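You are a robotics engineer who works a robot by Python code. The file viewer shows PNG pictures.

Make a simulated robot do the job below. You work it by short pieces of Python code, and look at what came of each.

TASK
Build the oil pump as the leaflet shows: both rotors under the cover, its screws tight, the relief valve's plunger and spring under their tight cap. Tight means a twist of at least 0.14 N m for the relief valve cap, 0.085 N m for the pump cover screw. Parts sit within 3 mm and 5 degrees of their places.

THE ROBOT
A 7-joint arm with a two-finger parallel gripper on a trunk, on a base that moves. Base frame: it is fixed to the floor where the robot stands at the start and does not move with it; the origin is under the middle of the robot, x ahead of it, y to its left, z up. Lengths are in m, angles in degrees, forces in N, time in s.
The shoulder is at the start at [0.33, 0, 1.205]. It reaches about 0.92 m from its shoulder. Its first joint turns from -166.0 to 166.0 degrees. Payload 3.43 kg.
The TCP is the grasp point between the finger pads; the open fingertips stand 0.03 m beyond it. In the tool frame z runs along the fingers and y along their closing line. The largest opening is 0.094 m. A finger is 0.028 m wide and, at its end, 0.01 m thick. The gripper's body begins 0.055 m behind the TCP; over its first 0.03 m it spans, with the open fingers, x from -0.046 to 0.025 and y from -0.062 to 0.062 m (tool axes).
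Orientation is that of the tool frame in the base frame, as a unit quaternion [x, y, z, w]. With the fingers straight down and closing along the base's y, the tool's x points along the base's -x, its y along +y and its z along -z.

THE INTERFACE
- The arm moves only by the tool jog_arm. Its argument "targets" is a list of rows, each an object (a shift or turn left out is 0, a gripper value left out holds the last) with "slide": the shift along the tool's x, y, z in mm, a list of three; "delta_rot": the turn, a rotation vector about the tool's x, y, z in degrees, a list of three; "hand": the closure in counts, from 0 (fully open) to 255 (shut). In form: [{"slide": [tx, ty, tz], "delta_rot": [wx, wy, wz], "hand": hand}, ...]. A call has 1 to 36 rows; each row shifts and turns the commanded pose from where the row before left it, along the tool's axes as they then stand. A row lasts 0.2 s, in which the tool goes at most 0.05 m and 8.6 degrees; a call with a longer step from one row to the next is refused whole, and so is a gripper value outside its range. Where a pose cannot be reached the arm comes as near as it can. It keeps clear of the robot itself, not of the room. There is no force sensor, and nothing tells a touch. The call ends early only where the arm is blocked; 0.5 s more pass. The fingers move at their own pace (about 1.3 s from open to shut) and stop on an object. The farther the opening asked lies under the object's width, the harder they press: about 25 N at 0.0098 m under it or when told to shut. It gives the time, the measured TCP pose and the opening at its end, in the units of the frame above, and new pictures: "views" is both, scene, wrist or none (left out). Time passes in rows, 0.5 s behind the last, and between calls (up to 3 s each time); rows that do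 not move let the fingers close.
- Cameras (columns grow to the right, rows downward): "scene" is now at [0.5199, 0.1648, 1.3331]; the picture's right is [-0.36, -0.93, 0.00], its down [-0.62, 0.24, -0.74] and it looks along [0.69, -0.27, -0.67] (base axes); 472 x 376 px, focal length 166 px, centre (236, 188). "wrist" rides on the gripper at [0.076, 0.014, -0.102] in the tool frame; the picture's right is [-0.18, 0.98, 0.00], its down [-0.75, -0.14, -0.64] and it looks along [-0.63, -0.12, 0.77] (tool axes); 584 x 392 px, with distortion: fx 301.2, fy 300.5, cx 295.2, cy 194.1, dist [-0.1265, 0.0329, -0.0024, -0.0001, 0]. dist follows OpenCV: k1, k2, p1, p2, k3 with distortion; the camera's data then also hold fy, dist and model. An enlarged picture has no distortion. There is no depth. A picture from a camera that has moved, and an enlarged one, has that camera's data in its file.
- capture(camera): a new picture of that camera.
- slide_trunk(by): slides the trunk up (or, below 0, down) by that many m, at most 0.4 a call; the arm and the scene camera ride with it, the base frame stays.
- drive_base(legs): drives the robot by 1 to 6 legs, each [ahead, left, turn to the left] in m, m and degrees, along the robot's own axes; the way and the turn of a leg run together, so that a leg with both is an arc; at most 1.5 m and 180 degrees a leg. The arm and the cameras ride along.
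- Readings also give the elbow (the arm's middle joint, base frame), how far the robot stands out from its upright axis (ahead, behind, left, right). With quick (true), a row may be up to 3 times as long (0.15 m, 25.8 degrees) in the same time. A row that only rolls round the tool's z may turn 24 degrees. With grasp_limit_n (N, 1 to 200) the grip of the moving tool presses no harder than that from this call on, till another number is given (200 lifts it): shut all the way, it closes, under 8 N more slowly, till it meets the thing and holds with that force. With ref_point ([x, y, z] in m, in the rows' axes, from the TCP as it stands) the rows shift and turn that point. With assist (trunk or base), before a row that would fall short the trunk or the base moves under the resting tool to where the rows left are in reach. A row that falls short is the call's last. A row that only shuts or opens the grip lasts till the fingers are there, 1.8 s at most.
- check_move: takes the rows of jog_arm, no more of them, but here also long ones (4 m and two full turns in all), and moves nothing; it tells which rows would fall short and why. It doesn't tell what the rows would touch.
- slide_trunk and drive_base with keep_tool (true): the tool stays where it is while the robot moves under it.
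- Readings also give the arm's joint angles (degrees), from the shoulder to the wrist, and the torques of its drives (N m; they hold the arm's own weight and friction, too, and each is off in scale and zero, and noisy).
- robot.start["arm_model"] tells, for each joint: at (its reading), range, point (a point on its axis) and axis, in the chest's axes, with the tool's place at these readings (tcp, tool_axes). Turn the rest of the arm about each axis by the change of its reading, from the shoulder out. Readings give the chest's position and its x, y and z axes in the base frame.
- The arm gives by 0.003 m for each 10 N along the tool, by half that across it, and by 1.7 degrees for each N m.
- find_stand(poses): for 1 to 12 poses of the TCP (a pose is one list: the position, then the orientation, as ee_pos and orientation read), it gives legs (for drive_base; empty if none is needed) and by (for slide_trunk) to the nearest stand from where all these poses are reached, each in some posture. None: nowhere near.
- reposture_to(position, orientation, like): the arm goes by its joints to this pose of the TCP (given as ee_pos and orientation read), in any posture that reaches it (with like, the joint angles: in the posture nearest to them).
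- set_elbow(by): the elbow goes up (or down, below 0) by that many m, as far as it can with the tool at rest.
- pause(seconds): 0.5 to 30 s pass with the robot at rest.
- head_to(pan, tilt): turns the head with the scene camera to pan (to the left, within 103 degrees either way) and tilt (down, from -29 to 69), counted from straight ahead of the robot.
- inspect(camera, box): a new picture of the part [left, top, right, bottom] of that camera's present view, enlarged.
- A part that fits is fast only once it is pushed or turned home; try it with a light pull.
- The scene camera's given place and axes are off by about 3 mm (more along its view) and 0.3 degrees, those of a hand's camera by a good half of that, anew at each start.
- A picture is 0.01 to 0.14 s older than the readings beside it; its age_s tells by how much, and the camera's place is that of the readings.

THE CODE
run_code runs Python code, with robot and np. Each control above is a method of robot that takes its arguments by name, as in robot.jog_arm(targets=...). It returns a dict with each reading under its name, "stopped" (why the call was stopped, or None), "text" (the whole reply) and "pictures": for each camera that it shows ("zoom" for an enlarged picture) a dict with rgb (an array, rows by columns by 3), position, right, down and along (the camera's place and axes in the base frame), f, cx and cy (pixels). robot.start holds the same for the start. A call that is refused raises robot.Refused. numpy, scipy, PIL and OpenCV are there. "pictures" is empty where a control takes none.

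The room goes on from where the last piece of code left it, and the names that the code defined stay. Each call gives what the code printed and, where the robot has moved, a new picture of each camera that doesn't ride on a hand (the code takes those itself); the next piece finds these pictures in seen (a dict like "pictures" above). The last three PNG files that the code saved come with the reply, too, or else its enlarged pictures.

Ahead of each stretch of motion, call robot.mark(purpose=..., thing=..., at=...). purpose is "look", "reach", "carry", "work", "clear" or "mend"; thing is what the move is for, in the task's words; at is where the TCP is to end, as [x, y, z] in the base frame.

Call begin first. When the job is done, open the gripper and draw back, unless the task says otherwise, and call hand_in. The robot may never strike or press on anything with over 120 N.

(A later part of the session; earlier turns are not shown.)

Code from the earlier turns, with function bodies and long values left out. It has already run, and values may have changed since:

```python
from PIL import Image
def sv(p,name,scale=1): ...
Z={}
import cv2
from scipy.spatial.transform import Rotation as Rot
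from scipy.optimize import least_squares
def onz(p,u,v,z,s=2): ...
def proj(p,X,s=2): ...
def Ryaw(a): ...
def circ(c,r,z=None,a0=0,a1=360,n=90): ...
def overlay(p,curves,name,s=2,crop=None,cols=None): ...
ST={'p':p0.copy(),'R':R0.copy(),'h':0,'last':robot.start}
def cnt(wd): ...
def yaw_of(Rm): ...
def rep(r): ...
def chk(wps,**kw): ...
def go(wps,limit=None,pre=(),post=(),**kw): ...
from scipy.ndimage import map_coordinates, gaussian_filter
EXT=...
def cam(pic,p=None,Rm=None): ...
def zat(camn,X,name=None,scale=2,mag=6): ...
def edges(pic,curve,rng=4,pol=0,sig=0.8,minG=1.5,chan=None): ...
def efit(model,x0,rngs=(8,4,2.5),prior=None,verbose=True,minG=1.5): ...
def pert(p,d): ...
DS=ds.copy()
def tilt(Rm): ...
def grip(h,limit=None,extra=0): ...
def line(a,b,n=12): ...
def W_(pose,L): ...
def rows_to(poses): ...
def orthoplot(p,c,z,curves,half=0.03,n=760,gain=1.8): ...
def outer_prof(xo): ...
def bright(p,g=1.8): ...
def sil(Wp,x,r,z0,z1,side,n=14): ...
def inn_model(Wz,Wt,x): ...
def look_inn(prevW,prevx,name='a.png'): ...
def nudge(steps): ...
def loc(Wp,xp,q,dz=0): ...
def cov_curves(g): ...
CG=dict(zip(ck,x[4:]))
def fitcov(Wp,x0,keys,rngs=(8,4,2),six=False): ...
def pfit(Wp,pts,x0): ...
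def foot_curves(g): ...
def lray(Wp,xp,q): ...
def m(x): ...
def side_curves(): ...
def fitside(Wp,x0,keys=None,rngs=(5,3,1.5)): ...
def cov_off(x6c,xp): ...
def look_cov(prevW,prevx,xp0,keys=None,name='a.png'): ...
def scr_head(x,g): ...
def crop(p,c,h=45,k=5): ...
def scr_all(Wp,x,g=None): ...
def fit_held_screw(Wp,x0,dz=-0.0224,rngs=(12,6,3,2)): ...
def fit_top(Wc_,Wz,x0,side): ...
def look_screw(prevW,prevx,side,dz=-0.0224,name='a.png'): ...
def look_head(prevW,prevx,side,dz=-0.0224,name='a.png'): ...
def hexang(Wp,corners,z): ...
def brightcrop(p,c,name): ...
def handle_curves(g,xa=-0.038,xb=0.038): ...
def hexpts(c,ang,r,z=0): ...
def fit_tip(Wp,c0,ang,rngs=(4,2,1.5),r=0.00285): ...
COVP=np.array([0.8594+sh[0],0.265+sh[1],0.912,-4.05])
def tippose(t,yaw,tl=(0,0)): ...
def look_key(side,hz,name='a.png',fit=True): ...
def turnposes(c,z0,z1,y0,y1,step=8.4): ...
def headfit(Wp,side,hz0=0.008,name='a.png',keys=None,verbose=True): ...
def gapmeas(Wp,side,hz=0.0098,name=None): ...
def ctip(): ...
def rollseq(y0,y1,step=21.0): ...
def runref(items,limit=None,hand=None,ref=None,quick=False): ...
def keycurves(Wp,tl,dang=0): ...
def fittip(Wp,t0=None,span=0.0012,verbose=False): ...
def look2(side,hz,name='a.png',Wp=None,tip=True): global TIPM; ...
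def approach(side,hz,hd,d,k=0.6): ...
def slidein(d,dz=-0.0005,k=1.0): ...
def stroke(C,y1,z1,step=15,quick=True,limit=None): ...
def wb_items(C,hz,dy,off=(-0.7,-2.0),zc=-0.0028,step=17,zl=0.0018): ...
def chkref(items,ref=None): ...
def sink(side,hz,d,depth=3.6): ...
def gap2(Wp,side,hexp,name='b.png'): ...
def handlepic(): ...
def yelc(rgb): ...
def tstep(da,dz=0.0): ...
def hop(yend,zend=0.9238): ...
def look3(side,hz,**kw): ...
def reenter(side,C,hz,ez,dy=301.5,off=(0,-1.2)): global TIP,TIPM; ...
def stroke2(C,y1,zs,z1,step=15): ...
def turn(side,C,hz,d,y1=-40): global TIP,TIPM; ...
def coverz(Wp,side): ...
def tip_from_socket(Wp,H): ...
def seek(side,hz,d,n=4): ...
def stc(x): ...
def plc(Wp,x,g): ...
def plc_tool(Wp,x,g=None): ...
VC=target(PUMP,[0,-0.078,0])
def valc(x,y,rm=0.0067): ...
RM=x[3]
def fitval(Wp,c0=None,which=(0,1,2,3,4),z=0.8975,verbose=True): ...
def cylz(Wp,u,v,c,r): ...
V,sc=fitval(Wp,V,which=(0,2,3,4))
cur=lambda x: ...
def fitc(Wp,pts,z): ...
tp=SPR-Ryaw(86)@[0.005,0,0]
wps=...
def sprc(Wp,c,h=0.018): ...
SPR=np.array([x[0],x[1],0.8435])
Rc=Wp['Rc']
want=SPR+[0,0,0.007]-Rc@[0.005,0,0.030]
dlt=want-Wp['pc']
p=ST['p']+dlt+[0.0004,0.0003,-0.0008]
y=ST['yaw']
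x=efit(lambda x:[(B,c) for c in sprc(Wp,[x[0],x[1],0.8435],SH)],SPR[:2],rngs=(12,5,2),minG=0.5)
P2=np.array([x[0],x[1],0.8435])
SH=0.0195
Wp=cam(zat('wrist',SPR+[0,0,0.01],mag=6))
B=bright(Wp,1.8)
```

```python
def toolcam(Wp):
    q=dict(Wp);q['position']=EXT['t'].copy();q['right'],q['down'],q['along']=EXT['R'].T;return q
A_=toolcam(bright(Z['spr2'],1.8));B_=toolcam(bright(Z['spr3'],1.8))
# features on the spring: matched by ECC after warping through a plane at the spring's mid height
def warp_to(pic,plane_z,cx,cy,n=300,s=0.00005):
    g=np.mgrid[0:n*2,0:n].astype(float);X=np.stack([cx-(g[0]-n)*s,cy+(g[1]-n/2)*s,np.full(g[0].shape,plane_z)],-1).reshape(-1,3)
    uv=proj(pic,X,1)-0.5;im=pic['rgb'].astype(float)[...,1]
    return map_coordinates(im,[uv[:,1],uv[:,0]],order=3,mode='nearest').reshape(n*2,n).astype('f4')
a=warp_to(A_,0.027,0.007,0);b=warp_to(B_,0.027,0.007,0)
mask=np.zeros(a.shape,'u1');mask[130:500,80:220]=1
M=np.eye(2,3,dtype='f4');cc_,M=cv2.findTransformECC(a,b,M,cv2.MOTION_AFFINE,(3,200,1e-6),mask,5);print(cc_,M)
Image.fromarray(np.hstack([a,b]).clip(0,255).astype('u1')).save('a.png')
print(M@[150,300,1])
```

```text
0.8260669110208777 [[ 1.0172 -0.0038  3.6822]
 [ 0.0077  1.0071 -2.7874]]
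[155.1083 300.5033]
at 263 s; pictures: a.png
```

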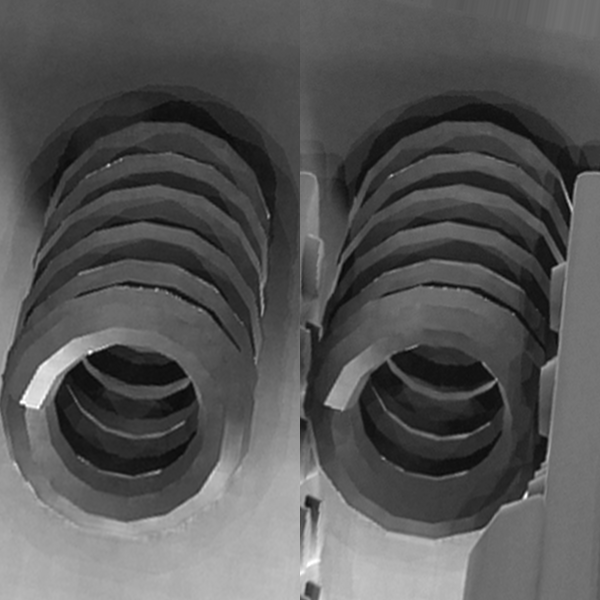

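```python
def spr_tool(Wp,c):
    def ring(h,r,a0,a1,n): a=np.radians(np.linspace(a0,a1,n));return np.array(c)+np.stack([r*np.cos(a),r*np.sin(a),np.full(n,-h)],1)
    def side(r,a,h0,h1,n=8): a=np.radians(a);o=np.array([r*np.cos(a),r*np.sin(a),0]);return line(np.array(c)+o-[0,0,h0],np.array(c)+o-[0,0,h1],n)
    return [Wp['pc']+l@Wp['Rc'].T for l in [ring(0.0012,0.0059,-45,60,18),side(0.0059,-73,0.005,0.014),ring(SH-0.0012,0.0059,150,235,14)]]
x=efit(lambda x:[(B,c) for c in spr_tool(Wp,[x[0],x[1],0.0367])],[0.0062,-0.0002],rngs=(5,3,2),minG=0.5);SPT=np.array([x[0],x[1],0.0367]);print(SPT*1000)
overlay(B,spr_tool(Wp,SPT),'b.png',s=2,crop=(400,80,850,650))
STEM=np.array([0.8542,0.1890,0.9195])
tp=STEM+[0,0,0.006]-Ryaw(86)@SPT;p=ST['p'].copy()
robot.mark(purpose='carry',thing='relief valve spring onto the plunger stem',at=[float(tp[0]),float(tp[1]),0.935])
wps=[(p[0],p[1],p[2]+0.03,86.3),(p[0]-0.003,p[1]+0.02,0.99,86.3),(1.13,-0.06,1.075,86.3),(1.0,0.10,1.075,86.3),(tp[0]+0.02,tp[1]-0.008,tp[2]+0.025,86.3),(tp[0]+0.001,tp[1]-0.0005,tp[2]+0.002,86.3)]
r=go(wps,v=0.2)
Wp=cam(zat('wrist',STEM+[0,0,-0.006],mag=6));Z['val6']=Wp;B=bright(Wp,1.5)
V,sc=fitval(Wp,V,which=(0,2,3,4));y=yaw_of(Wp['Rc']);sb=Wp['pc']+Wp['Rc']@SPT
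print(V,sc,'stem-spring',(np.r_[V[:2],0.9195]-sb)*1000,tilt(Wp['Rc']))
overlay(B,valc(V,y,RM)+spr_tool(Wp,SPT)+[circ([V[0],V[1],0.9186],0.003,n=20)],'a.png',s=2)
```

```text
res [(18, 0.44), (7, 0.86), (9, 0.95)]
[ 6.2537 -0.0947 36.7   ]
t 267.5 stop None pos [0.8541 0.1952 0.9629] err mm [-1.44  0.45 -1.3 ] rot err [ 0.48 -0.18 -0.11] yaw 86.19 grip 0.0114
  q [20.9, 63.2, -119.5, 129.1, 50.6, -86.4, 30.0] tau [-1.26, 13.2, 7.27, 4.96, -1.31, 0.31, 0.1] elbow [0.9156, -0.1424, 1.2096] chest [0.6014, -0.0538, 1.3929]
[0.8548 0.1891 0.8975] 38.49999999999733 stem-spring [ 0.2405 -0.6482 -6.484 ] [ 0.4895 -0.2127 -0.0008]
at 268 s; pictures: scene, b.png, a.png
```

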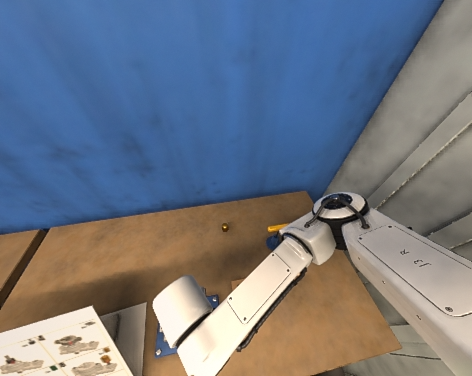

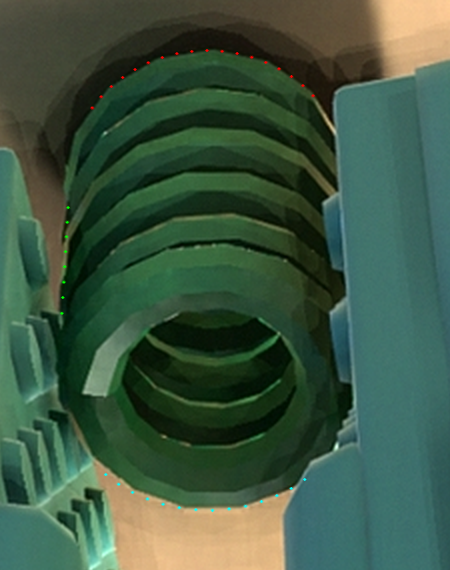

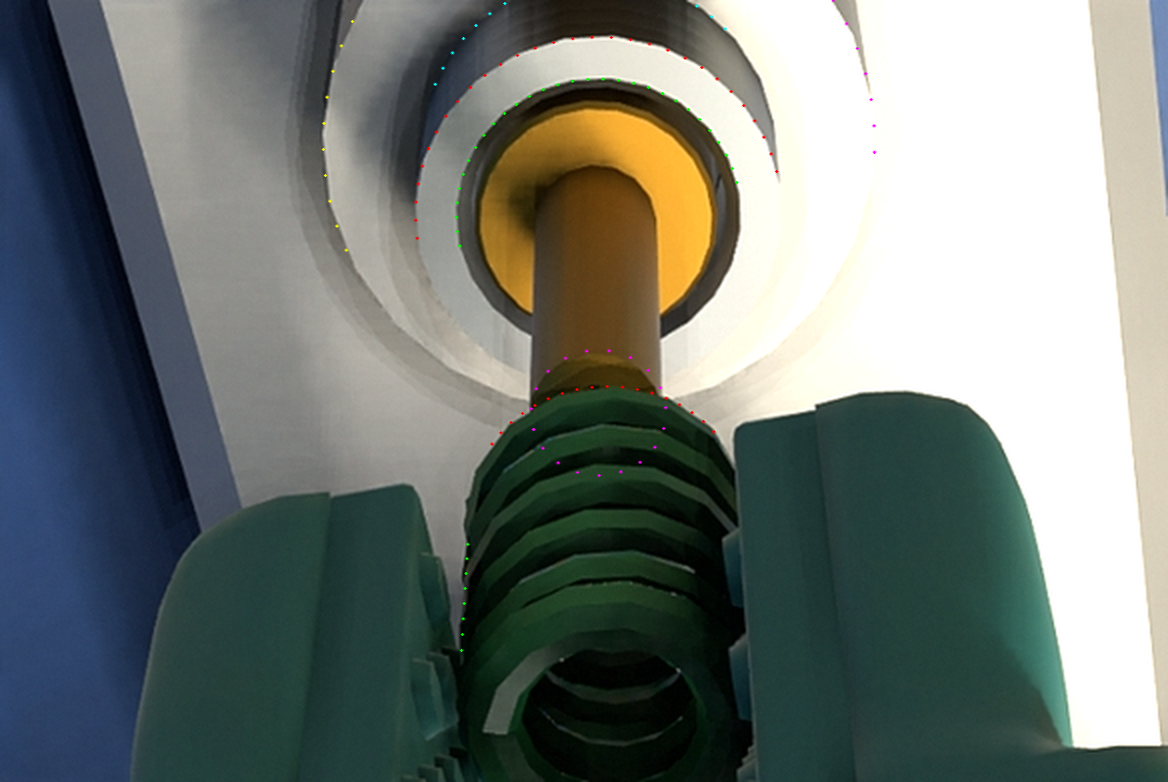

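```python
r=nudge([[0.3,-0.3,-2.5],[0.4,-0.3,-5.5],[0.4,-0.3,-7.8],[0.4,-0.3,-9.8]])
Wp=cam(zat('wrist',STEM+[0,0,-0.003],mag=6));Z['val7']=Wp;B=bright(Wp,1.5)
V,sc=fitval(Wp,V,which=(0,2,3,4));y=yaw_of(Wp['Rc']);sb=Wp['pc']+Wp['Rc']@SPT
print(V,sc,'stem-spring',(np.r_[V[:2],0.9195]-sb)*1000,tilt(Wp['Rc']))
overlay(B,valc(V,y,RM)+spr_tool(Wp,SPT),'a.png',s=2,crop=(300,0,950,782))
```

```text
t 268.8 stop None pos [0.8535 0.1951 0.9525] err mm [-2.44  0.65 -1.9 ] rot err [ 0.48 -0.18 -0.11] yaw 86.19 grip 0.0114
  q [21.0, 62.6, -120.5, 128.1, 49.6, -85.6, 29.6] tau [-1.44, 12.8, 6.58, 5.47, -1.35, 0.31, -0.01] elbow [0.912, -0.1421, 1.2043] chest [0.6014, -0.0538, 1.3928]
[0.8544 0.1895 0.8975] 47.39999999999687 stem-spring [ 0.4428 -0.2675  3.1524] [ 0.5311 -0.2169 -0.0009]
at 269 s; pictures: scene, a.png
```

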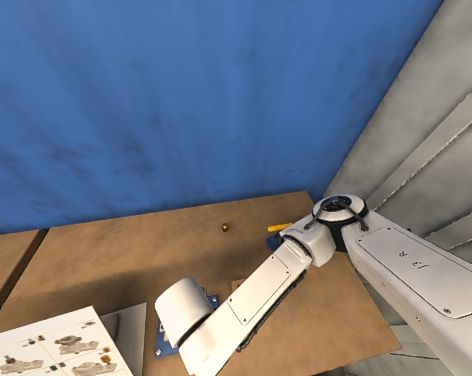

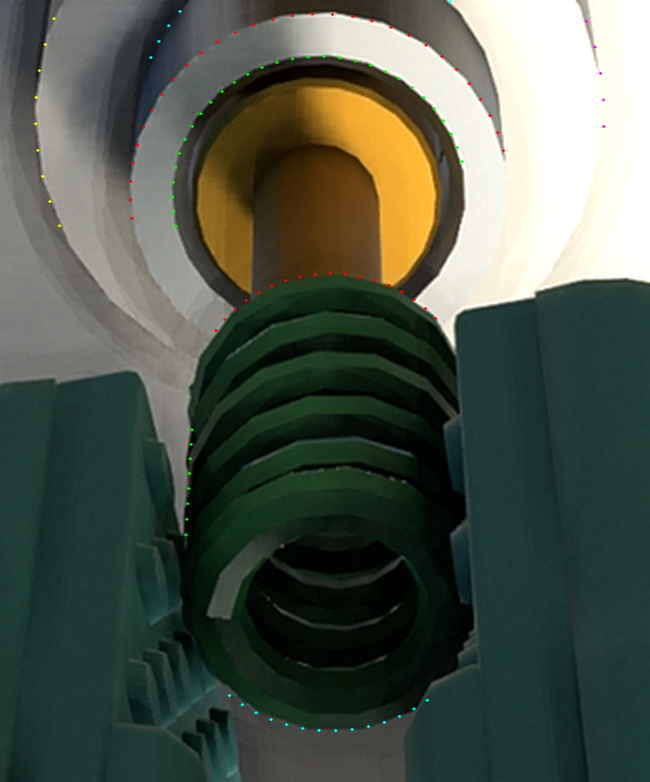

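```python
r=nudge([[0.4,0,-2.5],[0.5,0,-6.5],[0.5,0,-10.5],[0.5,0,-14],[0.5,0,-16.8],[0.5,0,-18.6]])
Wp=cam(zat('wrist',STEM+[0,0,-0.010],mag=6));Z['val8']=Wp;B=bright(Wp,1.5)
V,sc=fitval(Wp,V,which=(0,2,3,4));y=yaw_of(Wp['Rc']);sb=Wp['pc']+Wp['Rc']@SPT
print(V,sc,'collar-spring',(V-sb)*1000,tilt(Wp['Rc']))
overlay(B,valc(V,y,RM)+spr_tool(Wp,SPT),'a.png',s=2,crop=(300,0,950,782))
```

```text
t 270.4 stop None pos [0.8561 0.1947 0.9365] err mm [-0.34  0.25  0.7 ] rot err [ 0.48 -0.18 -0.11] yaw 86.19 grip 0.0114
  q [21.2, 61.4, -122.2, 125.7, 47.9, -83.9, 28.6] tau [-0.84, 13.0, 6.63, 4.88, -1.37, 0.17, 0.11] elbow [0.9061, -0.1418, 1.1954] chest [0.6014, -0.0538, 1.3929]
[0.8551 0.1895 0.8975] 43.7999999999981 collar-spring [-0.7545  0.6133 -1.4649] [ 0.4637 -0.1492 -0.0005]
at 270 s; pictures: scene, a.png
```

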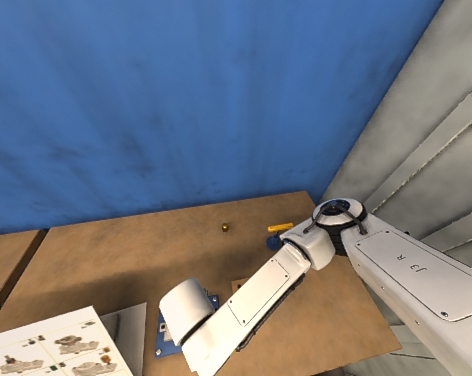

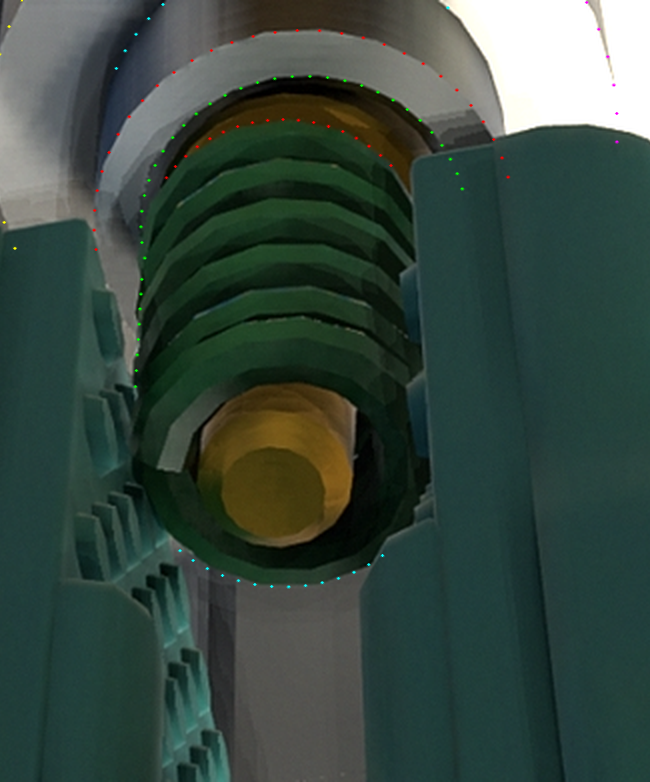

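```python
r=nudge([[-0.4,0.3,-1.1]])
robot.mark(purpose='clear',thing='relief valve spring',at=[float(a) for a in ST['pm']+[0,0,0.05]])
r=grip(cnt(0.044),limit=200)
Wp=cam(zat('wrist',STEM+[0,0,-0.012],mag=6));Z['val9']=Wp;B=bright(Wp,1.5)
V,sc=fitval(Wp,V,which=(0,2,3,4));y=yaw_of(Wp['Rc'])
overlay(B,valc(V,y,RM)+sprc(Wp,V,SH),'a.png',s=2,crop=(300,0,950,782))
W0=cam(Z['w23_cap']);sv(bright(W0,1.7),'b.png',2);print(W0['position'])
```

```text
t 270.8 stop None pos [0.856  0.1948 0.936 ] err mm [-0.04  0.05  1.3 ] rot err [ 0.48 -0.18 -0.11] yaw 86.19 grip 0.0114
  q [21.2, 61.4, -122.2, 125.6, 47.9, -83.9, 28.6] tau [-0.42, 13.08, 6.71, 4.22, -1.18, 0.08, -0.02] elbow [0.9061, -0.1418, 1.1954] chest [0.6013, -0.0539, 1.3929]
t 271.7 stop None pos [0.8544 0.1942 0.9335] err mm [-1.64 -0.55 -1.2 ] rot err [ 0.48 -0.18 -0.11] yaw 86.19 grip 0.0441
  q [21.1, 61.2, -122.3, 125.6, 47.7, -83.8, 28.6] tau [-0.84, 13.27, 7.17, 5.03, -1.3, 0.33, 0.09] elbow [0.9047, -0.1388, 1.1983] chest [0.6014, -0.0538, 1.3928]
[1.0587 0.2745 1.1026]
at 272 s; pictures: scene, a.png, b.png
```

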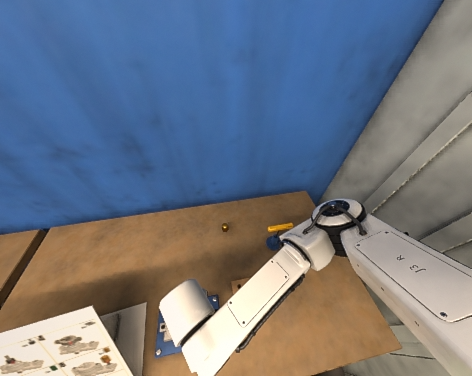

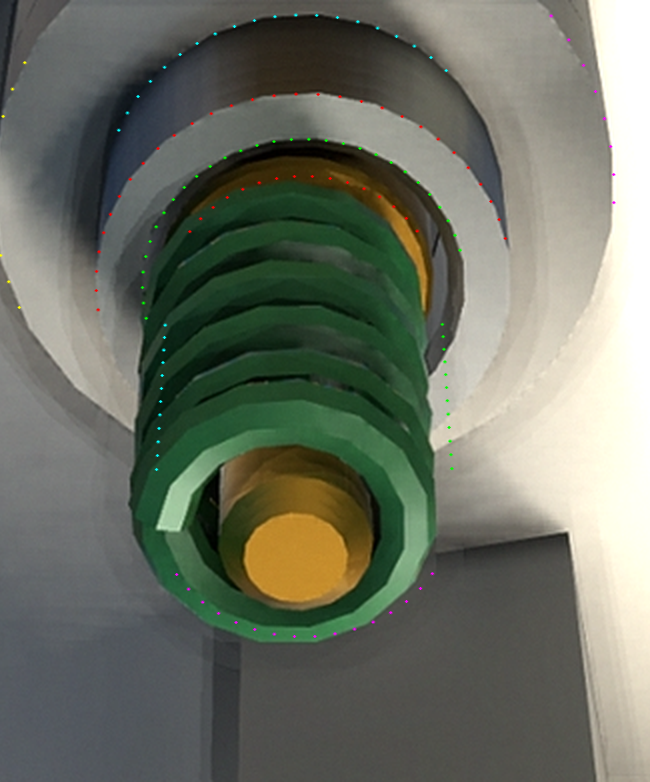

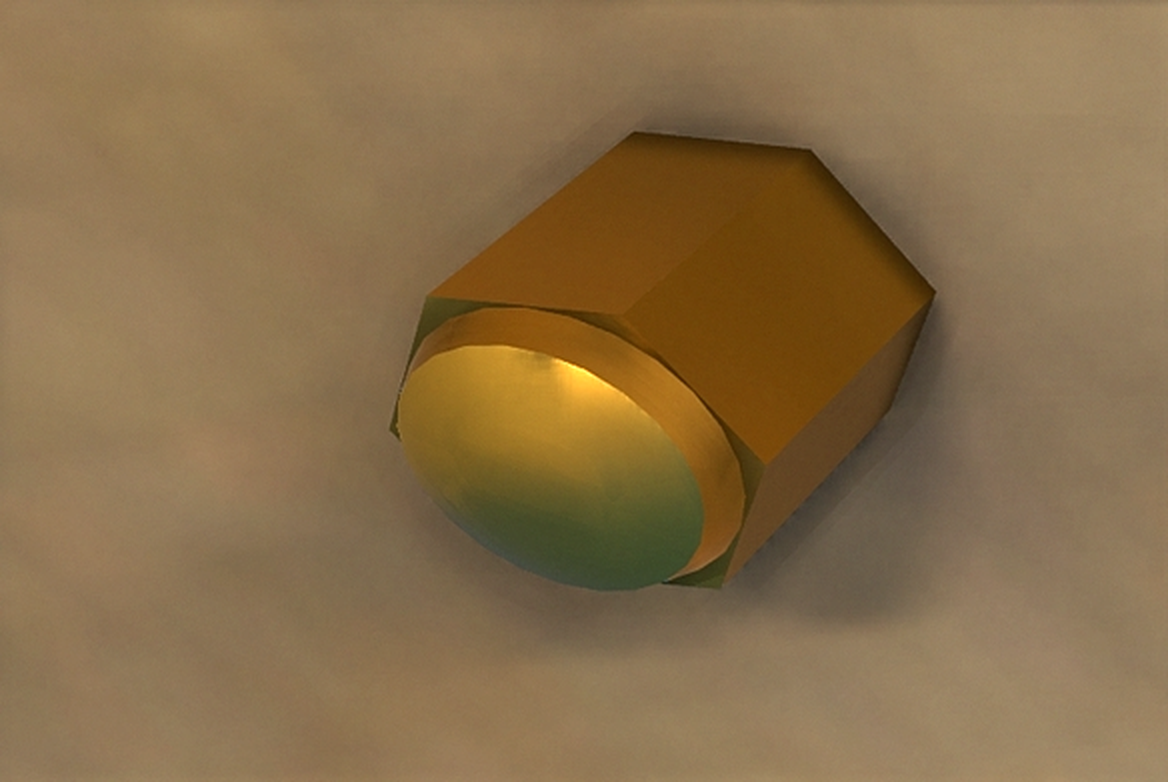

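```python
bot=[(635,131),(811,149),(936,292),(889,412)];top=[(428,296),(622,316),(765,464),(722,589),(390,431)]
Xb=np.array([onz(W0,*q,0.8435) for q in bot]);print(Xb)
def hexc(c,R,a,z,ks): return np.array([[c[0]+R*np.cos(np.radians(a+60*k)),c[1]+R*np.sin(np.radians(a+60*k)),z] for k in ks])
c0=np.array([1.147,0.072]);a0=np.degrees(np.arctan2(Xb[0,1]-c0[1],Xb[0,0]-c0[0]));print(a0)
for sg in (1,-1):
    f=lambda x:np.r_[(proj(W0,hexc(x,x[2],x[3],0.8435,[0,sg,2*sg,3*sg]))-bot).ravel(),(proj(W0,hexc(x,x[2],x[3],0.8435+x[4],[0,sg,2*sg,3*sg,5*sg]))-top).ravel()]
    s=least_squares(f,[*c0,0.015,a0,0.03],x_scale='jac');print(sg,s.x.round(5),np.std(s.fun).round(2))
    if np.std(s.fun)<3: CX=s.x
CAP=np.array([CX[0],CX[1],0.8435]);CR,CA,CH=CX[2],CX[3]%60,CX[4];print(CAP,'AF',CR*np.sqrt(3),'corner angle',CA,'hex h',CH)
overlay(bright(W0,1.7),[circ(CAP+[0,0,h],CR*0.866,n=40) for h in (CH,CH+0.004)]+[CAP+np.array([[0,0,CH+0.004],[0,0,CH+0.006],[0,0,CH+0.008]])],'a.png',s=2,crop=(330,100,980,650))
z1=zat('scene',CAP+[0,0,0.015],mag=6);z1=pert(z1,DS)
overlay(bright(z1,1.5),[hexc(CAP,CR,CA,0.8435,range(6)),hexc(CAP,CR,CA,0.8435+CH,range(6))],'b.png',s=3,crop=(500,350,950,780))
```

```text
[[1.1315 0.0716 0.8435]
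 [1.1361 0.0858 0.8435]
 [1.1508 0.0888 0.8435]
 [1.161  0.0775 0.8435]]
-178.37055173275348
1 [   1.1414    0.0835    0.0095 -131.2649    0.0377] 94.66
-1 [   1.1462    0.0746    0.0149 -167.8777    0.0319] 0.9
[1.1462 0.0746 0.8435] AF 0.02589352303151062 corner angle 12.122300277905794 hex h 0.03185651282224501
at 272 s; pictures: a.png, b.png
```

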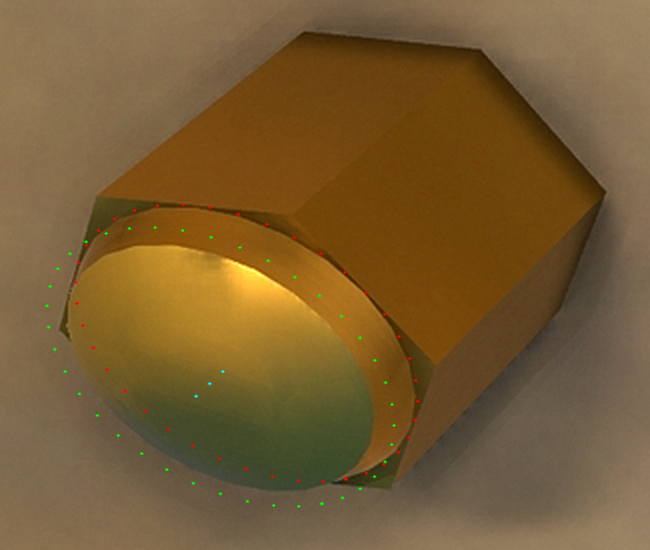

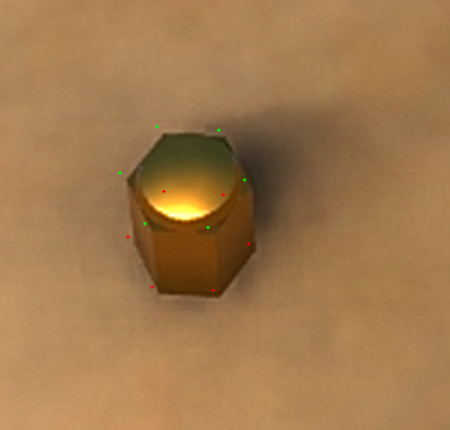

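```python
cc=cov_curves(CG);print(cc['eRe'][[0,-1]])
p=ST['p'].copy();YC=132.1
wps=[(p[0],p[1],p[2]+0.024,86.3),(p[0]+0.03,p[1]-0.012,0.985,90),(1.06,0.105,0.985,120),(CAP[0]-0.004,CAP[1]+0.003,0.945,131.5),(CAP[0]+0.003,CAP[1]+0.001,0.928,YC+0.4)]
chk(wps,v=0.2)
robot.mark(purpose='reach',thing='relief valve cap',at=[float(CAP[0]),float(CAP[1]),0.8905])
r=go(wps,v=0.2)
Wp=cam(zat('wrist',CAP+[0,0,0.018],mag=4));Z['cap1']=Wp;B=bright(Wp,1.7)
def capc(c,a,y,z0=0.8435,R=None):
    R=CR if R is None else R
    k0=int(np.round((y+180-a)/60));H=lambda k,z:hexc(c,R,a,z,[k0+k])[0];m=lambda A,B_,n=10:line(A*.88+B_*.12,A*.12+B_*.88,n)
    return [m(H(0,z0),H(1,z0)),m(H(0,z0),H(-1,z0)),m(H(1,z0),H(1,z0+CH)),m(H(-1,z0),H(-1,z0+CH)),m(H(0,z0),H(0,z0+CH)),m(H(0,z0+CH),H(1,z0+CH)),m(H(0,z0+CH),H(-1,z0+CH))]
y=yaw_of(Wp['Rc'])
overlay(B,capc(CAP,CA,y),'a.png',s=2);print(Wp['pc'],tilt(Wp['Rc']))
```

```text
[[-0.008 -0.048  0.   ]
 [ 0.008 -0.048  0.   ]]
12 every row is in reach
t 274.5 stop None pos [1.1463 0.0745 0.9281] err mm [-2.92 -1.1   0.1 ] rot err [ 0.42 -0.18 -0.4 ] yaw 132.1 grip 0.0441
  q [22.2, 75.0, -115.0, 83.8, 76.3, -63.9, -64.5] tau [-1.27, 21.1, 8.13, 1.08, -1.17, 0.26, 0.05] elbow [0.9393, -0.1624, 1.2841] chest [0.6012, -0.054, 1.3939]
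[1.1464 0.0743 0.927 ] [ 0.3527 -0.156  -0.0005]
at 275 s; pictures: scene, a.png
```

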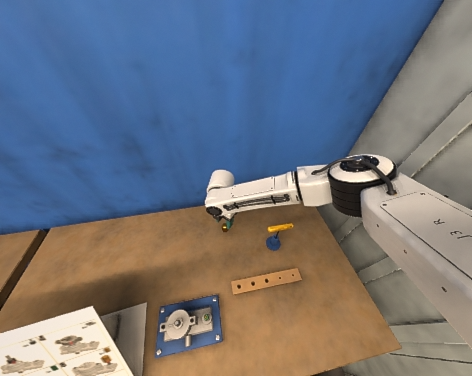

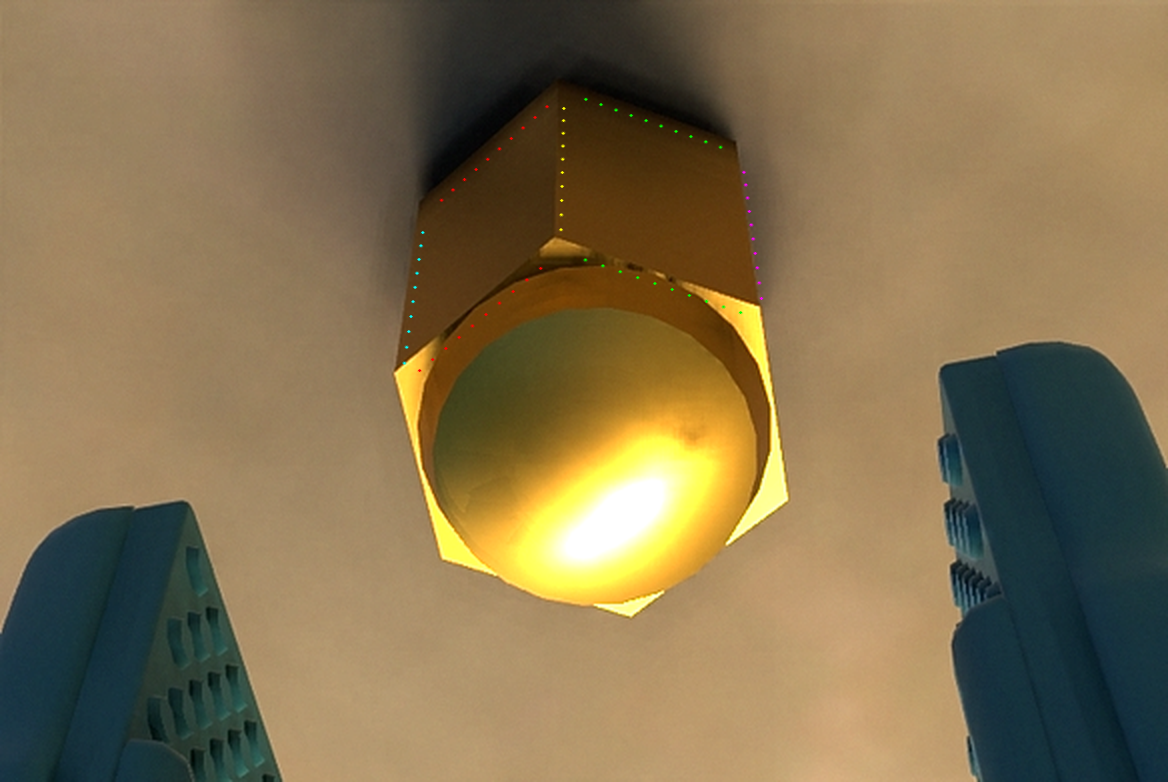

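```python
CR=0.026/np.sqrt(3);CH=0.032
bot=[(420,204),(558,80),(737,141)];top=[(395,371),(556,236),(761,306),(788,499),(632,617),(442,559)]
k0=int(np.round((y+180-CA)/60))
f=lambda x:np.r_[(proj(Wp,hexc(x,CR,x[3],x[2],[k0+1,k0,k0-1]))-bot).ravel(),(proj(Wp,hexc(x,CR,x[3],x[2]+x[4],[k0+1,k0,k0-1,k0-2,k0-3,k0-4]))-top).ravel()]
s=least_squares(f,[*CAP,CA,CH],x_scale='jac');print(s.x.round(5),np.std(s.fun).round(2))
CAP=s.x[:3].copy();CA=s.x[3];print('cap in tool',Wp['Rc'].T@(CAP-Wp['pc'])*1000,'angle diff',CA+120-y)
want=CAP+[0,0,0.017]-Wp['Rc']@[0,0,0.030];dlt=want-Wp['pc'];print(want,dlt*1000)
p=ST['p']+dlt;yy=ST['yaw']+(CA+120-y)
r=go([(p[0],p[1],ST['p'][2]-0.012,yy),(p[0],p[1],p[2],yy)],v=0.06,hand=cnt(0.036),hspan=(0,1))
Wp=cam(zat('wrist',CAP+[0,0,0.018],mag=4));Z['cap2']=Wp;B=bright(Wp,1.7);y=yaw_of(Wp['Rc'])
x=efit(lambda x:[(B,c) for c in capc(x,x[2],y,CAP[2])],[CAP[0],CAP[1],CA],rngs=(10,4,2),minG=0.5);C2=np.array([x[0],x[1],CAP[2]])
overlay(B,capc(C2,x[2],y,CAP[2]),'a.png',s=2);print(Wp['pc'],tilt(Wp['Rc']),'cap in tool',Wp['Rc'].T@(C2-Wp['pc'])*1000,'angle diff',x[2]+120-y)
```

```text
[ 1.147   0.0741  0.8434 12.1725  0.0316] 0.81
cap in tool [ 0.8059  0.2501 83.6277] angle diff 0.07576528018662998
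[1.1469 0.0739 0.8904] [  0.5007  -0.4355 -36.6303]
t 275.7 stop None pos [1.1482 0.0754 0.8898] err mm [-1.52  0.24 -1.57] rot err [ 0.47 -0.08 -0.48] yaw 132.1 grip 0.0366
  q [19.6, 71.6, -116.6, 77.2, 76.0, -60.7, -67.0] tau [-0.7, 21.27, 7.11, 1.52, -1.13, 0.31, 0.06] elbow [0.938, -0.1401, 1.2612] chest [0.6006, -0.0552, 1.3962]
  res [(10, 0.26), (10, 0.08), (10, 0.1), (10, 0.2), (10, 0.2), (8, 0.21), (10, 0.14)]
[1.148  0.0747 0.8903] [ 0.372  -0.0308 -0.0006] cap in tool [-0.5049  2.2698 46.8652] angle diff -0.1383311269845251
at 276 s; pictures: scene, a.png
```

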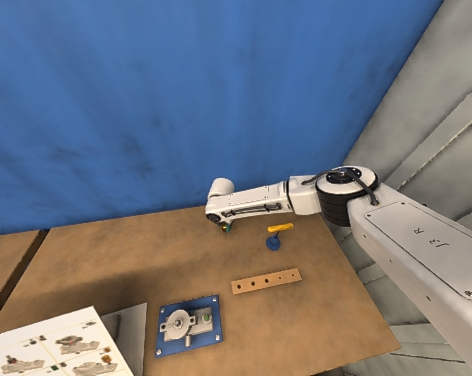

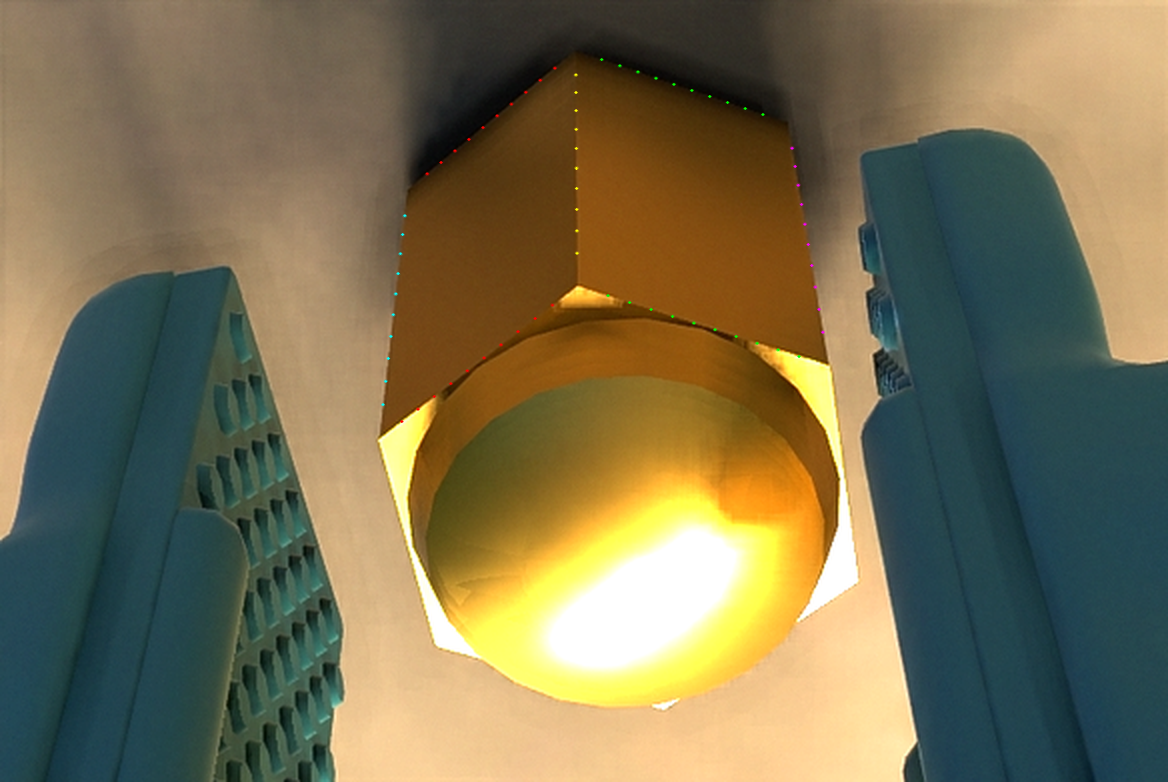

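```python
sh=ST['R']@np.array([-0.0004,0.0020,0])
rows,p,Rm=rows_to([(ST['p']+sh,ST['R'])]);rows[0]['hand']=cnt(0.031);rows.append({'hand':255})
r=robot.jog_arm(targets=rows);ST['p']=p;rep(r)
def cap_tool(Wp,x):
    """x: base centre xyz in tool, angle, lean x, lean y"""
    Q=Rot.from_rotvec([x[4],x[5],0]).as_matrix();c=np.array(x[:3])
    H=lambda k,h:c+Q@np.array([CR*np.cos(np.radians(x[3]+60*k)),CR*np.sin(np.radians(x[3]+60*k)),-h]);m=lambda A,B_,n=10:line(A*.88+B_*.12,A*.12+B_*.88,n)
    L=[m(H(0,0),H(1,0)),m(H(0,0),H(-1,0)),m(H(0,0),H(0,CH)),m(H(0,CH),H(1,CH)),m(H(0,CH),H(-1,CH)),m(H(-1,0),H(-1,CH)),m(H(1,0),H(1,0.008),5)]
    return [Wp['pc']+l@Wp['Rc'].T for l in L]
Wp=cam(zat('wrist',CAP+[0,0,0.018],mag=4));Z['cap3']=Wp;B=bright(Wp,1.7);y=yaw_of(Wp['Rc']);CH=0.0318
z_=(Wp['Rc'].T@(CAP-Wp['pc']))[2]
x=efit(lambda x:[(B,c) for c in cap_tool(Wp,[x[0],x[1],z_,x[2],0,0])],[0,0,0],rngs=(10,4,2),minG=0.5)
x=efit(lambda x:[(B,c) for c in cap_tool(Wp,x)],[x[0],x[1],z_,x[2],0,0],rngs=(2,1.5),minG=0.5,prior=lambda x:[(x[2]-z_)/0.0007*0.5,x[4]/0.01*0.5,x[5]/0.01*0.5]);CT=x.copy()
print(z_,CT[:3]*1000,CT[3],np.degrees(CT[4:]),tilt(Wp['Rc']))
overlay(B,cap_tool(Wp,CT),'a.png',s=2)
```

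```text
t 276.4 stop None pos [1.1477 0.0734 0.8882] err mm [-0.28 -0.7  -3.17] rot err [ 0.47 -0.08 -0.48] yaw 132.1 grip 0.0258
  q [19.9, 71.6, -116.7, 77.6, 75.7, -60.7, -66.7] tau [-0.95, 21.38, 7.53, 0.81, -1.01, 0.38, -0.01] elbow [0.9374, -0.1435, 1.2622] chest [0.6006, -0.0551, 1.3961]
  res [(10, 0.83), (10, 0.88), (10, 0.1), (10, 0.68), (8, 0.52), (10, 0.19), (4, 0.08)]
  res [(10, 0.1), (10, 0.11), (10, 0.11), (10, 0.05), (8, 0.1), (10, 0.11), (5, 0.1)]
0.045987620211526706 [-0.1083 -0.0971 46.3284] -0.01538973522669123 [-0.0432  0.433 ] [ 0.3794 -0.062  -0.0006]
at 276 s; pictures: scene, a.png
```

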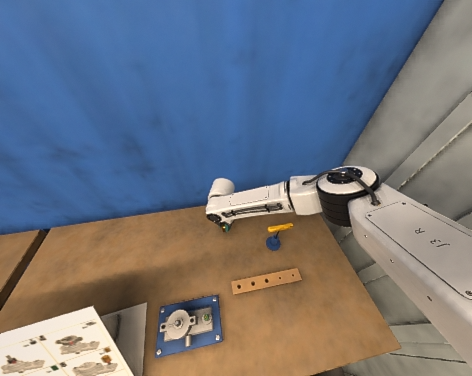

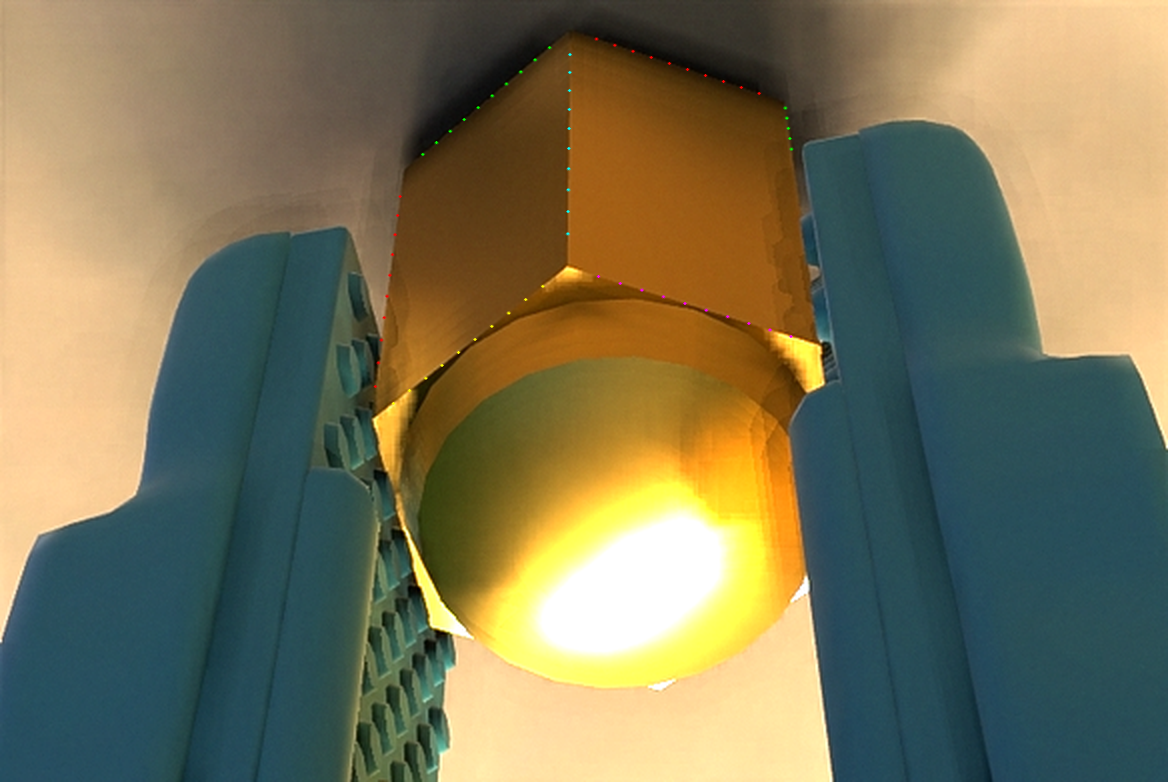

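```python
VC2=np.array([0.8546,0.1892,0.8975]);p=ST['p'].copy();YV=268.0
tp=np.array([VC2[0]+0.001,VC2[1]-0.0005,0.9265+CT[2]+0.001])
wps=[(p[0],p[1],p[2]+0.03,134),(p[0]-0.03,p[1]+0.012,0.965,155),(0.98,0.14,1.0,215),(tp[0]+0.018,tp[1]-0.007,tp[2]+0.016,261),(tp[0],tp[1],tp[2],YV)]
chk(wps,v=0.16,wv=42)
robot.mark(purpose='carry',thing='relief valve cap over the spring onto the valve neck',at=[float(VC2[0]),float(VC2[1]),0.942])
r=go(wps,v=0.16,wv=42)
Wp=cam(zat('wrist',VC2+[0,0.008,0.015],mag=4));Z['val10']=Wp;B=bright(Wp,1.4);y=yaw_of(Wp['Rc'])
cc=cov_curves(CG)
overlay(B,valc(VC2,y,RM)+cap_tool(Wp,CT)+[W_(COVP,cc[k]) for k in ('eRn','eRe','eRf')]+[circ(VC2+[0,0,0.018],0.006,n=24)],'a.png',s=2);print(Wp['pc'],tilt(Wp['Rc']))
```

```text
26 every row is in reach
t 281.9 stop None pos [0.8554 0.1906 0.9714] err mm [-0.2   1.9  -2.43] rot err [ 0.49 -0.01 -0.43] yaw -92.43 grip 0.0254
  q [9.4, 86.2, -131.9, 131.1, 56.3, -62.4, -136.3] tau [-1.37, 17.13, 6.98, 3.35, -1.33, 0.23, 0.03] elbow [0.9671, -0.092, 1.3466] chest [0.6011, -0.0546, 1.3958]
[0.8552 0.189  0.9724] [ 0.4797 -0.0612 -0.0002]
at 282 s; pictures: scene, a.png
```

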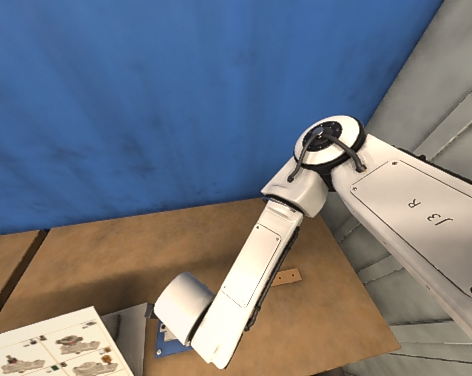

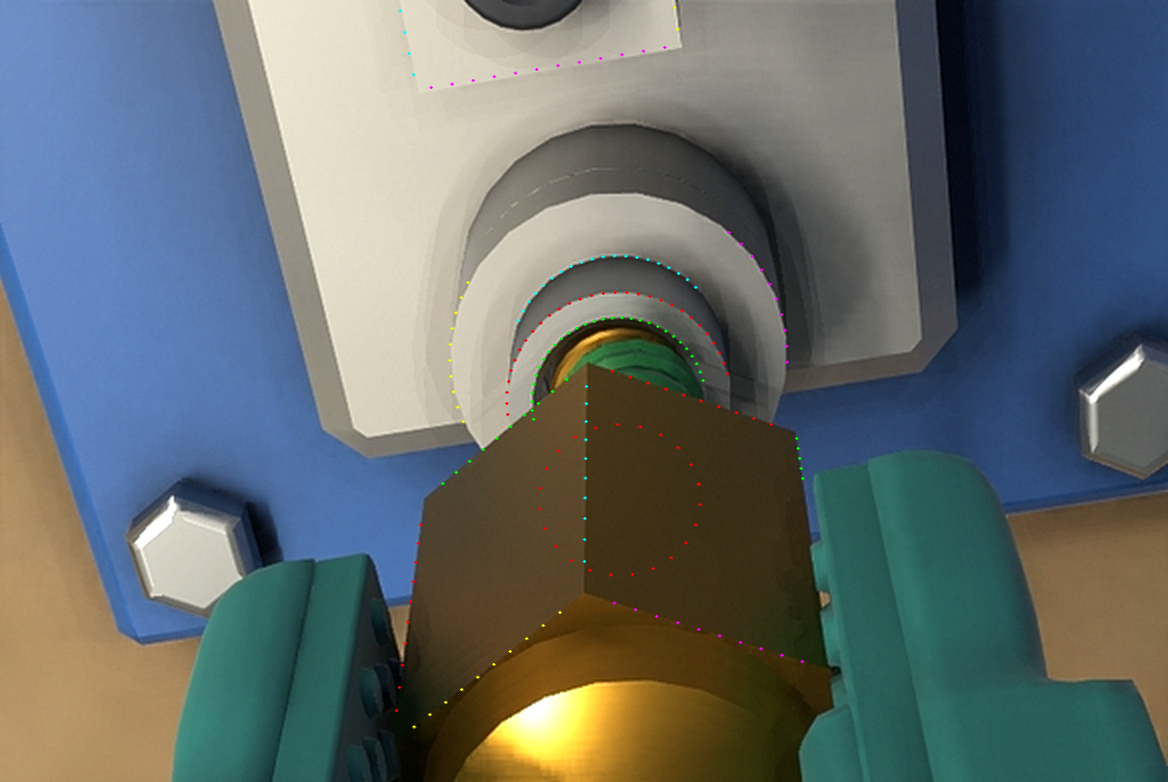

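```python
def bossc(x,y):
    return [circ([x[0],x[1],0.8895],0.01392,a0=y+115,a1=y+245,n=30),circ([x[0],x[1],0.8715],0.01392,a0=y+125,a1=y+235,n=26)]
def fitboss(Wp,c0,ear=True,which=(0,1),name='a.png'):
    y=yaw_of(Wp['Rc']);cc=cov_curves(CG);best=None
    def cur(x):
        P=[COVP[0]+x[0]-VC[0],COVP[1]+x[1]-VC[1],COVP[2],COVP[3]]
        return [bossc(x,y)[k] for k in which]+([W_(P,cc[k]) for k in ('eRn','eRe','eRf')] if ear else [])
    for dx in (-0.001,0,0.001):
        for dy in (-0.001,0,0.001):
            x=efit(lambda x:[(Wp,c) for c in cur(x)],c0[:2]+[dx,dy],rngs=(5,2),minG=0.5,verbose=False);sc=0
            for c in cur(x):
                e,n,ok=edges(Wp,c,2,minG=0.5);sc+=np.sum(np.where(ok,np.minimum(np.abs(((proj(Wp,c,1)-e)*n).sum(1)),1.0),1.0))
            if best is None or sc<best[0]: best=(sc,x)
    x=best[1];cb=Wp['pc']+Wp['Rc']@CT[:3]
    print('valve',x,'sc',round(best[0],1),'cap base',cb,'valve-cap',((x-cb[:2])*1000).round(2),'above shoulder',round((cb[2]-0.8895)*1000,2),'tilt',tilt(Wp['Rc']).round(2),'err',((Wp['pc']-ST['p'])*1000).round(2))
    if name: overlay(bright(Wp,1.4),cur(x)+cap_tool(Wp,CT),name,s=2,crop=(200,0,1000,782))
    return np.r_[x,0.8975],cb
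V,cb=fitboss(Wp,VC2,name=None)
d=(V-cb)*1000
p=ST['p']+np.array([d[0],d[1],d[2]+2.5])*1e-3;y=ST['yaw']
r=go([(p[0],p[1],ST['p'][2]-0.006,y),(p[0],p[1],p[2],y)],v=0.035)
Wp=cam(zat('wrist',VC2+[0,0.014,0.005],mag=4));Z['val11']=Wp;V,cb=fitboss(Wp,V)
```

```text
valve [0.8546 0.1891] sc 48.7 cap base [0.8552 0.1893 0.9261] valve-cap [-0.57 -0.16] above shoulder 36.55 tilt [ 0.48 -0.06 -0.  ] err [-0.37  0.31 -1.45]
t 283.4 stop None pos [0.8542 0.1893 0.945 ] err mm [-0.83  0.76 -2.77] rot err [ 0.32 -0.17 -0.43] yaw -92.43 grip 0.0254
  q [8.6, 83.1, -134.2, 127.9, 53.4, -61.6, -136.4] tau [-0.5, 15.87, 6.13, 3.29, -1.3, 0.3, 0.03] elbow [0.9643, -0.0873, 1.324] chest [0.6011, -0.0546, 1.3958]
valve [0.8549 0.189 ] sc 50.0 cap base [0.8542 0.19   0.8991] valve-cap [ 0.71 -0.97] above shoulder 9.57 tilt [ 0.41 -0.15 -0.  ] err [-0.86  1.22 -2.38]
at 283 s; pictures: scene, a.png
```

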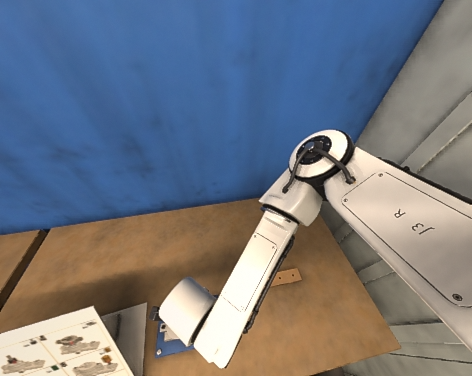

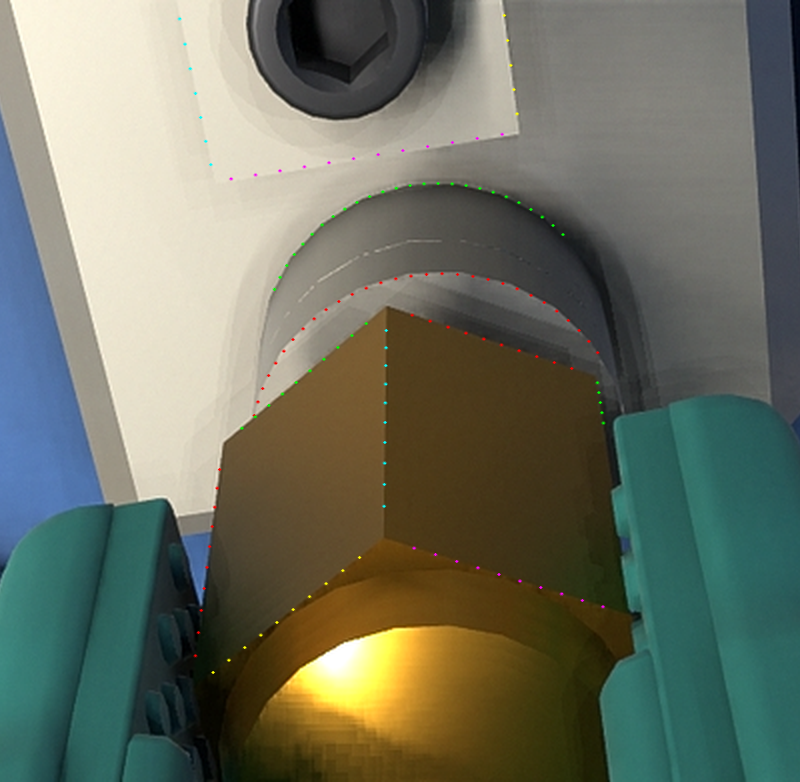

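```python
r=nudge([[0.6,-0.8,-0.4],[0.6,-0.9,-2.3],[0.6,-0.9,-4.6]])
Wp=cam(zat('wrist',VC2+[0,0.014,0.005],mag=4));Z['val12']=Wp;V,cb=fitboss(Wp,V)
```

```text
t 284.4 stop None pos [0.8544 0.1886 0.9407] err mm [-1.23  0.96 -2.47] rot err [ 0.32 -0.01 -0.27] yaw -92.27 grip 0.0254
  q [8.6, 82.7, -134.6, 127.3, 53.2, -61.2, -136.7] tau [-0.67, 16.12, 6.71, 3.13, -1.47, 0.35, 0.07] elbow [0.9637, -0.0834, 1.3212] chest [0.6011, -0.0546, 1.3958]
valve [0.8545 0.1884] sc 47.3 cap base [0.8548 0.1889 0.8948] valve-cap [-0.3  -0.47] above shoulder 5.34 tilt [ 0.37 -0.03 -0.  ] err [-0.73  1.06 -2.01]
at 284 s; pictures: scene, a.png
```

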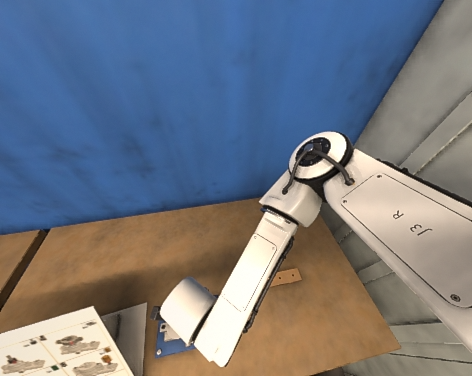

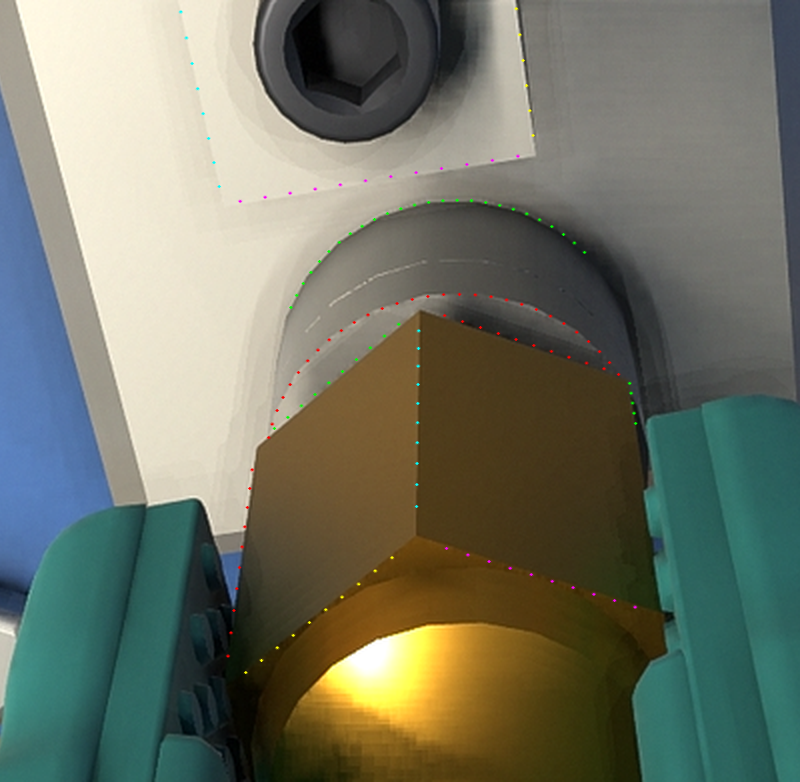

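```python
r=nudge([[-0.1,-0.2,-1.7],[-0.1,-0.2,-3.4]])
Wp=cam(zat('wrist',VC2+[0,0.014,0.005],mag=4));Z['val13']=Wp;V,cb=fitboss(Wp,V)
def refit_cap(Wp):
    B=bright(Wp,1.7)
    x=efit(lambda x:[(B,c) for c in cap_tool(Wp,x)],CT,rngs=(4,2,1.5),minG=0.5,prior=lambda x:[(x[2]-CT[2])/0.001*0.5,x[4]/0.02*0.5,x[5]/0.02*0.5])
    print('cap in tool',(x[:3]*1000).round(2),x[3].round(2),np.degrees(x[4:]).round(2));return x
x=refit_cap(Wp)
```

```text
t 285.2 stop None pos [0.8544 0.1892 0.9405] err mm [-1.13  1.76  0.73] rot err [ 0.32 -0.01 -0.51] yaw -92.51 grip 0.0254
  q [8.6, 82.6, -134.7, 127.2, 53.1, -61.2, -136.8] tau [-1.38, 14.07, 5.08, 1.2, -1.13, 0.53, 0.02] elbow [0.9637, -0.0834, 1.3212] chest [0.6009, -0.0548, 1.396]
valve [0.8544 0.1885] sc 51.6 cap base [0.8544 0.1889 0.8944] valve-cap [-0.05 -0.35] above shoulder 4.93 tilt [ 0.37 -0.07 -0.  ] err [-1.04  1.26  0.98]
  res [(10, 0.08), (10, 0.08), (10, 0.1), (10, 0.14), (9, 0.12), (9, 0.14), (4, 0.14)]
cap in tool [-0.41 -0.12 46.68] -0.04 [ 0.03 -0.15]
at 285 s; pictures: scene, a.png
```

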